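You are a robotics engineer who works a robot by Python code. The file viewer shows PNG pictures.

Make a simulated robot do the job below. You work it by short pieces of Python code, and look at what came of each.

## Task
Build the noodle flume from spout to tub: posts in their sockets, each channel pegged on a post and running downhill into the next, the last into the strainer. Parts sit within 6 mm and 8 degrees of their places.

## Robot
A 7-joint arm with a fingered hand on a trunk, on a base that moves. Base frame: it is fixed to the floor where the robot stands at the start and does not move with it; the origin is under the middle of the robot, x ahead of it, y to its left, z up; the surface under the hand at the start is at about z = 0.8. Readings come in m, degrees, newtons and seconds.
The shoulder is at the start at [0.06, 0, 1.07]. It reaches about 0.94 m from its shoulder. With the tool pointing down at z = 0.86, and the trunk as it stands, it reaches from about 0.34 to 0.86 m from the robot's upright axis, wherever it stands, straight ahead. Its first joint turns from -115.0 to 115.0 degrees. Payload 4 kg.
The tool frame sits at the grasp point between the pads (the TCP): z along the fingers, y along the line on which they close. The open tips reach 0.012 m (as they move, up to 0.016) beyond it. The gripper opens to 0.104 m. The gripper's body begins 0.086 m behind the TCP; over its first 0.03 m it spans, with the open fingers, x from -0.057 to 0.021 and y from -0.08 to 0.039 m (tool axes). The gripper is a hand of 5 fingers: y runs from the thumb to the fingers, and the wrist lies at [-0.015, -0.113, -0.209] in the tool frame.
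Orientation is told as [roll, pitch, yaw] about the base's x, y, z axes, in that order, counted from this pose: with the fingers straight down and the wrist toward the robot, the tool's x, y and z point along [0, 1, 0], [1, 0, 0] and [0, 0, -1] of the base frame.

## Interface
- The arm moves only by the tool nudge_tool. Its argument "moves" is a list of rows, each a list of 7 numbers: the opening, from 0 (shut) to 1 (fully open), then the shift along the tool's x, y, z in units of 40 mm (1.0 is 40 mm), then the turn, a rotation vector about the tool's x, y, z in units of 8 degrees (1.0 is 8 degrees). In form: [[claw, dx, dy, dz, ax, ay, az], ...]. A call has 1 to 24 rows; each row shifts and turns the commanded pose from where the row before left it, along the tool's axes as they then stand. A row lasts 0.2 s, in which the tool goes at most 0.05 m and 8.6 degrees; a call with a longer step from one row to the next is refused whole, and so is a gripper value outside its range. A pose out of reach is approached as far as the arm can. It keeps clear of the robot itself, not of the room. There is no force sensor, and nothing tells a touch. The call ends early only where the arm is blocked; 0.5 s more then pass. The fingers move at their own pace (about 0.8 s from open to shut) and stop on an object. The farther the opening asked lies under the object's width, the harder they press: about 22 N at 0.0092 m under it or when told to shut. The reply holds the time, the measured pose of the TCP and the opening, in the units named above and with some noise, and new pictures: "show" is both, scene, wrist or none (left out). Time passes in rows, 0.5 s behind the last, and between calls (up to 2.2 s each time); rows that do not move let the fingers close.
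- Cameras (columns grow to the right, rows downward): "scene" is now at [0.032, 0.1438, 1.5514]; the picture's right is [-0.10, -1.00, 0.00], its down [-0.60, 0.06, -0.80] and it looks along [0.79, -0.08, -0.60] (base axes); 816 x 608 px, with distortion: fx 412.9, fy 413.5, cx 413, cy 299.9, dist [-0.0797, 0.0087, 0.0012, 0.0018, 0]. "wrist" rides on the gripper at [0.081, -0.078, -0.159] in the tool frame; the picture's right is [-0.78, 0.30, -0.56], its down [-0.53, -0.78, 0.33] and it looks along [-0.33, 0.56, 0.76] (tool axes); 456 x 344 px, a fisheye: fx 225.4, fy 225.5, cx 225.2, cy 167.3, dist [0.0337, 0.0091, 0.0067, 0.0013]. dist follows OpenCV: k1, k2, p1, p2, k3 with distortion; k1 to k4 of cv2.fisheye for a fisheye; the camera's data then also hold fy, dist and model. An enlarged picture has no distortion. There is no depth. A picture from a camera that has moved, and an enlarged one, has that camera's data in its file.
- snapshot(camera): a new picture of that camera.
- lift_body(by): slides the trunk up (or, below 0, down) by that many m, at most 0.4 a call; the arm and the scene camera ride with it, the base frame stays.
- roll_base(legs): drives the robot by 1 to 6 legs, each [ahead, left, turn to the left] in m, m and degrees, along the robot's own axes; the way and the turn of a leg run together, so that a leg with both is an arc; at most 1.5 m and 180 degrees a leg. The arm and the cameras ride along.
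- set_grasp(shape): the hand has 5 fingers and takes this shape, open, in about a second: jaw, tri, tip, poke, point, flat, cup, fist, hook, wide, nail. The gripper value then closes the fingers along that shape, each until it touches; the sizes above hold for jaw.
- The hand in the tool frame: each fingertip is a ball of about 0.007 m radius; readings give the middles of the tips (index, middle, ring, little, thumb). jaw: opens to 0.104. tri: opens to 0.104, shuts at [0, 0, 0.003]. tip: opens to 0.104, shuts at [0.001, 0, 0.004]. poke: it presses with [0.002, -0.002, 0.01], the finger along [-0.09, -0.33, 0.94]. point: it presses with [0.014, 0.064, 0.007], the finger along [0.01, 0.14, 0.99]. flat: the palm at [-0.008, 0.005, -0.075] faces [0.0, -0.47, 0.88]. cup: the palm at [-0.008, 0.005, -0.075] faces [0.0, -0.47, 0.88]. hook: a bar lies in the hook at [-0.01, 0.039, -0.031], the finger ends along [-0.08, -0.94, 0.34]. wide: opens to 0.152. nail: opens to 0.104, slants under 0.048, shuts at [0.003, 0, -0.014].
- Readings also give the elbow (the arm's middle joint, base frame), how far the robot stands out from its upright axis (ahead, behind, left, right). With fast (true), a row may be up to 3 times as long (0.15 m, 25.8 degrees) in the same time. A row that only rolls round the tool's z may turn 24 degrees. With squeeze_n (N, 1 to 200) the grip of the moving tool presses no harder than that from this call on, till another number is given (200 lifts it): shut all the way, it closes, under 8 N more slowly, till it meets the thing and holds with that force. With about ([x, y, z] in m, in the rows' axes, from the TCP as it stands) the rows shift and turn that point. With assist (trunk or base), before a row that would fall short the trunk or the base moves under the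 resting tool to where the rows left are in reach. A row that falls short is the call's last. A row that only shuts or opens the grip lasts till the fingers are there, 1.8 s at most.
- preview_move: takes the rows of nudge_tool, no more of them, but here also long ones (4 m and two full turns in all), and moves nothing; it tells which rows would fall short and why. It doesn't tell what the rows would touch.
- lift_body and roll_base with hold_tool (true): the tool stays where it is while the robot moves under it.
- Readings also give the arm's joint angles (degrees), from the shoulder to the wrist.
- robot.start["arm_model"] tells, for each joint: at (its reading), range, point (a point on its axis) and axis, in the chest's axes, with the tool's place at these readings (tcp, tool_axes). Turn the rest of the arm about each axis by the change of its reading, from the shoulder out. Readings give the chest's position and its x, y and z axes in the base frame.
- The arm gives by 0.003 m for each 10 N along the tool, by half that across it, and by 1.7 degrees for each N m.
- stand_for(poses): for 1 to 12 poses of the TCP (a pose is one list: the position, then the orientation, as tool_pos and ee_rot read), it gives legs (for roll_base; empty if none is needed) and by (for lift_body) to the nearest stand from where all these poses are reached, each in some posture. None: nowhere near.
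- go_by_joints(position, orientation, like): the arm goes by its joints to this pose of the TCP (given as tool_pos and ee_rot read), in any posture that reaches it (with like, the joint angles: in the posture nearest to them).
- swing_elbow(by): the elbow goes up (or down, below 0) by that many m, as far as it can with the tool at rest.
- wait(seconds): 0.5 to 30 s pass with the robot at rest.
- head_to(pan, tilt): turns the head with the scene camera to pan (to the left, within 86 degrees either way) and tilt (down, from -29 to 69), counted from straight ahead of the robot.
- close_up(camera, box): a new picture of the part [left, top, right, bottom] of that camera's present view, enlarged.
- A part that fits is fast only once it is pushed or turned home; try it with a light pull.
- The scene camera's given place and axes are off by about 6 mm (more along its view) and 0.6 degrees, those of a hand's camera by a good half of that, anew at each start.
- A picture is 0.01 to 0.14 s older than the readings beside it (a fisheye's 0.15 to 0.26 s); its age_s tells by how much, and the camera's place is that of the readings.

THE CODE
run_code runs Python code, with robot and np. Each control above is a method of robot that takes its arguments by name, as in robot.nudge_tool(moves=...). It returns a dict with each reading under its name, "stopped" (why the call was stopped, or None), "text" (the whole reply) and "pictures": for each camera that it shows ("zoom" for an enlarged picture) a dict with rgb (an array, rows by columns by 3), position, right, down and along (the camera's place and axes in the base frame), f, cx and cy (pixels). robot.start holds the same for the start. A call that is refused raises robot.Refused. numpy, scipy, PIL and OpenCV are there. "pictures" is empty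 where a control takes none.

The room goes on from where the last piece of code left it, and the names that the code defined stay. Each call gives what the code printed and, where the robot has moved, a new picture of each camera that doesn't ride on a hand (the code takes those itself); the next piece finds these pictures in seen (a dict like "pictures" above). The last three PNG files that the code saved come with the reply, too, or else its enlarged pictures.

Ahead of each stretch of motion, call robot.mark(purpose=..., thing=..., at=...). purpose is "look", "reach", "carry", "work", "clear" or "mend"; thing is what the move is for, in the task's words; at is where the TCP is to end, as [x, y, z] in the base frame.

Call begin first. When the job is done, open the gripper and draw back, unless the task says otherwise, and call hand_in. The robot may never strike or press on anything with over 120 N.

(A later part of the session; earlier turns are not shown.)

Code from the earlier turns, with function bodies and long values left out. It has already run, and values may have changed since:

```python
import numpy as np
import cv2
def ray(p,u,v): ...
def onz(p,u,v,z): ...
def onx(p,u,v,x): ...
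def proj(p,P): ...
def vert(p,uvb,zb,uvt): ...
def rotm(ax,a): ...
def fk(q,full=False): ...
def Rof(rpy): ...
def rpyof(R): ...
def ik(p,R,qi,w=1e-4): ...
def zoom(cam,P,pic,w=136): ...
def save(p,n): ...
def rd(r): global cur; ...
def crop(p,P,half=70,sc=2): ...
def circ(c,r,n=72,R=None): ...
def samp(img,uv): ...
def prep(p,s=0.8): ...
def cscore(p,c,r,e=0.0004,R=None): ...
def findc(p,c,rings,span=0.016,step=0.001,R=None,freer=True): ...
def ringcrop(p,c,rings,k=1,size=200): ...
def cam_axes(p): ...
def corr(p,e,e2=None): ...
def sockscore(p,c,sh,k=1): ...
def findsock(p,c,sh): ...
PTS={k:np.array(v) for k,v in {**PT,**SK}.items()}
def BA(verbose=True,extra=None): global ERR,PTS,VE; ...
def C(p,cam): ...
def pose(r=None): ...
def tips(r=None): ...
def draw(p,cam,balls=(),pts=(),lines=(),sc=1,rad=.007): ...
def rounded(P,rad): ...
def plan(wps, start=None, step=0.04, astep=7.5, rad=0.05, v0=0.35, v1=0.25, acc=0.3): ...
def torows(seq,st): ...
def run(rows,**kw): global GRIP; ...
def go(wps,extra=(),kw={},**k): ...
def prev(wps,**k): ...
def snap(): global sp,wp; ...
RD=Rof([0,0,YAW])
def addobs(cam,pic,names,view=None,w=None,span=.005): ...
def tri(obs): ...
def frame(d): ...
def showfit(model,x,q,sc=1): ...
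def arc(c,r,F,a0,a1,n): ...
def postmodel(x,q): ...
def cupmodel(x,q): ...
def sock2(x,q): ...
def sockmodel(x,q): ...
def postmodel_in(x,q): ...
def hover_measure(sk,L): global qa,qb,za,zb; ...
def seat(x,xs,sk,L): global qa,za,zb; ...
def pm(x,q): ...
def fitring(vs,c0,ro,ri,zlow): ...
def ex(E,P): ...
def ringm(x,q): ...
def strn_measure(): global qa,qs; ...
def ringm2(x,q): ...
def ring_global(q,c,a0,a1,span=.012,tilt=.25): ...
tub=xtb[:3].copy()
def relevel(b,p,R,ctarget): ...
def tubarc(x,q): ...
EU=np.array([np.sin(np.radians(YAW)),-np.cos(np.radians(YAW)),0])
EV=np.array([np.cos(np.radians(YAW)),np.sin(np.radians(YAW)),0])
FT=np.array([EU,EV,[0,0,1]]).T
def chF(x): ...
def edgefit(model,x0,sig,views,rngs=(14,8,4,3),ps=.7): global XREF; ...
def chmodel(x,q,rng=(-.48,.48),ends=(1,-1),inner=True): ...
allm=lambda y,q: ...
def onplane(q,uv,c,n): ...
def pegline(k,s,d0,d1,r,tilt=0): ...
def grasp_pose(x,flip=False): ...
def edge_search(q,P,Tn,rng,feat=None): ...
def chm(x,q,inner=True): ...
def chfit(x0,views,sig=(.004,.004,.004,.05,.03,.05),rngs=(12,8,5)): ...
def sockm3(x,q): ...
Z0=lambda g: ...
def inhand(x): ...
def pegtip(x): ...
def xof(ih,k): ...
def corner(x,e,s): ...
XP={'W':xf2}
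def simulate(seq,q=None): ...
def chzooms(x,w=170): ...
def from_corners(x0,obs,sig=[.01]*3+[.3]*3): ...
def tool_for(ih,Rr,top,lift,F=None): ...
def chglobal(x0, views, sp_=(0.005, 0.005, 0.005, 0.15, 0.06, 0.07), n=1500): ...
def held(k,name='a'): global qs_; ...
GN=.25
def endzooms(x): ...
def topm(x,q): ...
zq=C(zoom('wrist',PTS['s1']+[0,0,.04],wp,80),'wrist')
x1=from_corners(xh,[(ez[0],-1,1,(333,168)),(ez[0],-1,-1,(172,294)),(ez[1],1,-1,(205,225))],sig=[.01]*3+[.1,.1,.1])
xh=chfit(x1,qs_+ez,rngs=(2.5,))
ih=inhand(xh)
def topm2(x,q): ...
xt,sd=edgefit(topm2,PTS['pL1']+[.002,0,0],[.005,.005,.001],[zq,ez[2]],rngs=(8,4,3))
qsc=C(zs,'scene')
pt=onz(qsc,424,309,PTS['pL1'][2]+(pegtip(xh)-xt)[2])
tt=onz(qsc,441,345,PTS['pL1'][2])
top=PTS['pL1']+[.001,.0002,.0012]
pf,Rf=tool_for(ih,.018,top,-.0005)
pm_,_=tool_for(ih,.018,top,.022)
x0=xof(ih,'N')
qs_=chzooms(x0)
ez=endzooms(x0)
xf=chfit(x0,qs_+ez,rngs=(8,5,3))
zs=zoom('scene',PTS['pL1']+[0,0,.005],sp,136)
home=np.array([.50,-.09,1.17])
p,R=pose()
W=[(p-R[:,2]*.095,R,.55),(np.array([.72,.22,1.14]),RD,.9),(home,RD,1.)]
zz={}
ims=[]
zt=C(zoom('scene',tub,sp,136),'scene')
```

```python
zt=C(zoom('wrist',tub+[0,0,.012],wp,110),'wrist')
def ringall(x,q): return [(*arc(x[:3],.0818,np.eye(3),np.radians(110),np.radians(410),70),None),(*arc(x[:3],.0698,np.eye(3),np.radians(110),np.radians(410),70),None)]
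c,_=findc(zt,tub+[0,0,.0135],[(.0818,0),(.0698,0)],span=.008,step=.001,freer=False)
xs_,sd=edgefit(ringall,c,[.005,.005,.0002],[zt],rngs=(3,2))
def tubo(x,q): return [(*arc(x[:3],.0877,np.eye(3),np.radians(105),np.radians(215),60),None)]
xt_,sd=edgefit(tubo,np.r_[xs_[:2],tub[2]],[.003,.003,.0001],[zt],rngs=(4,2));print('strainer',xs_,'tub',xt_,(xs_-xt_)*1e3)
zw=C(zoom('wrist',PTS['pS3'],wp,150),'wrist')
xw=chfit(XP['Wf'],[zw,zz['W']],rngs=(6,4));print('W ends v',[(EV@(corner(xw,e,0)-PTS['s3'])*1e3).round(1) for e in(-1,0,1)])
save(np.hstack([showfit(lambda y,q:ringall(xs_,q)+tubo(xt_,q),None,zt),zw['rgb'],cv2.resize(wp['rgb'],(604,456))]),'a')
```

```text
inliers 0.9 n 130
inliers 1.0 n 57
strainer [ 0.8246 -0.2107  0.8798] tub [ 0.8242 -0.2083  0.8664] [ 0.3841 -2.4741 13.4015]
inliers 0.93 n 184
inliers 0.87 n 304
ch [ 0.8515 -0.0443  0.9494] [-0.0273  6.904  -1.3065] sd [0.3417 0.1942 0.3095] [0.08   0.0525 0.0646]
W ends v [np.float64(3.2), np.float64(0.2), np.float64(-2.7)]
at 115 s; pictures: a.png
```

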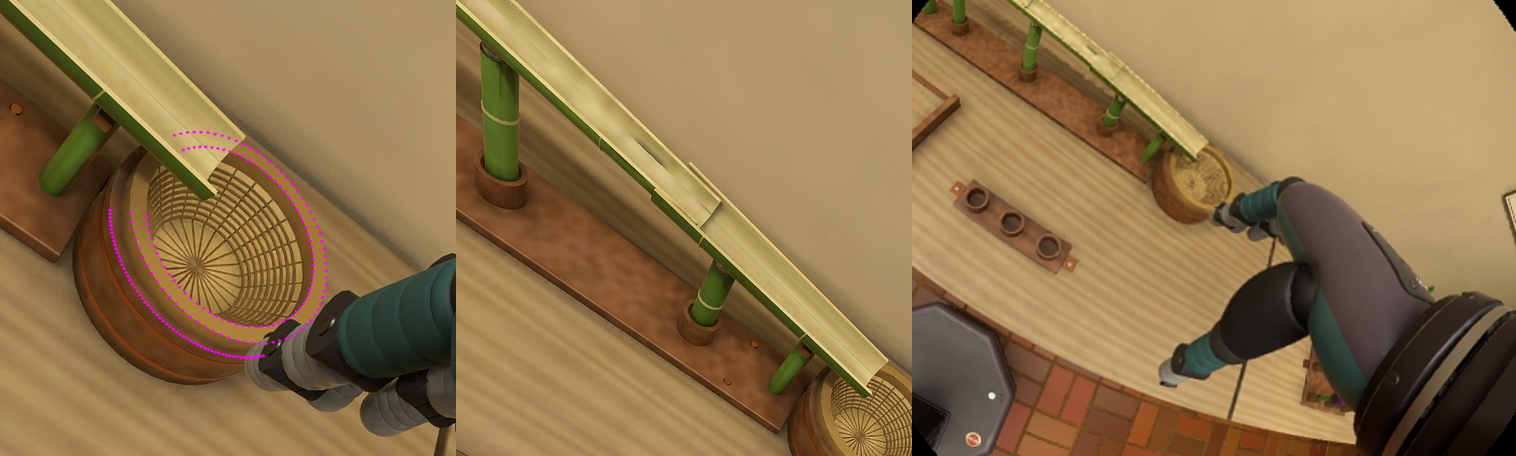

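Request:
hand_in()

```text
Handed in.
```

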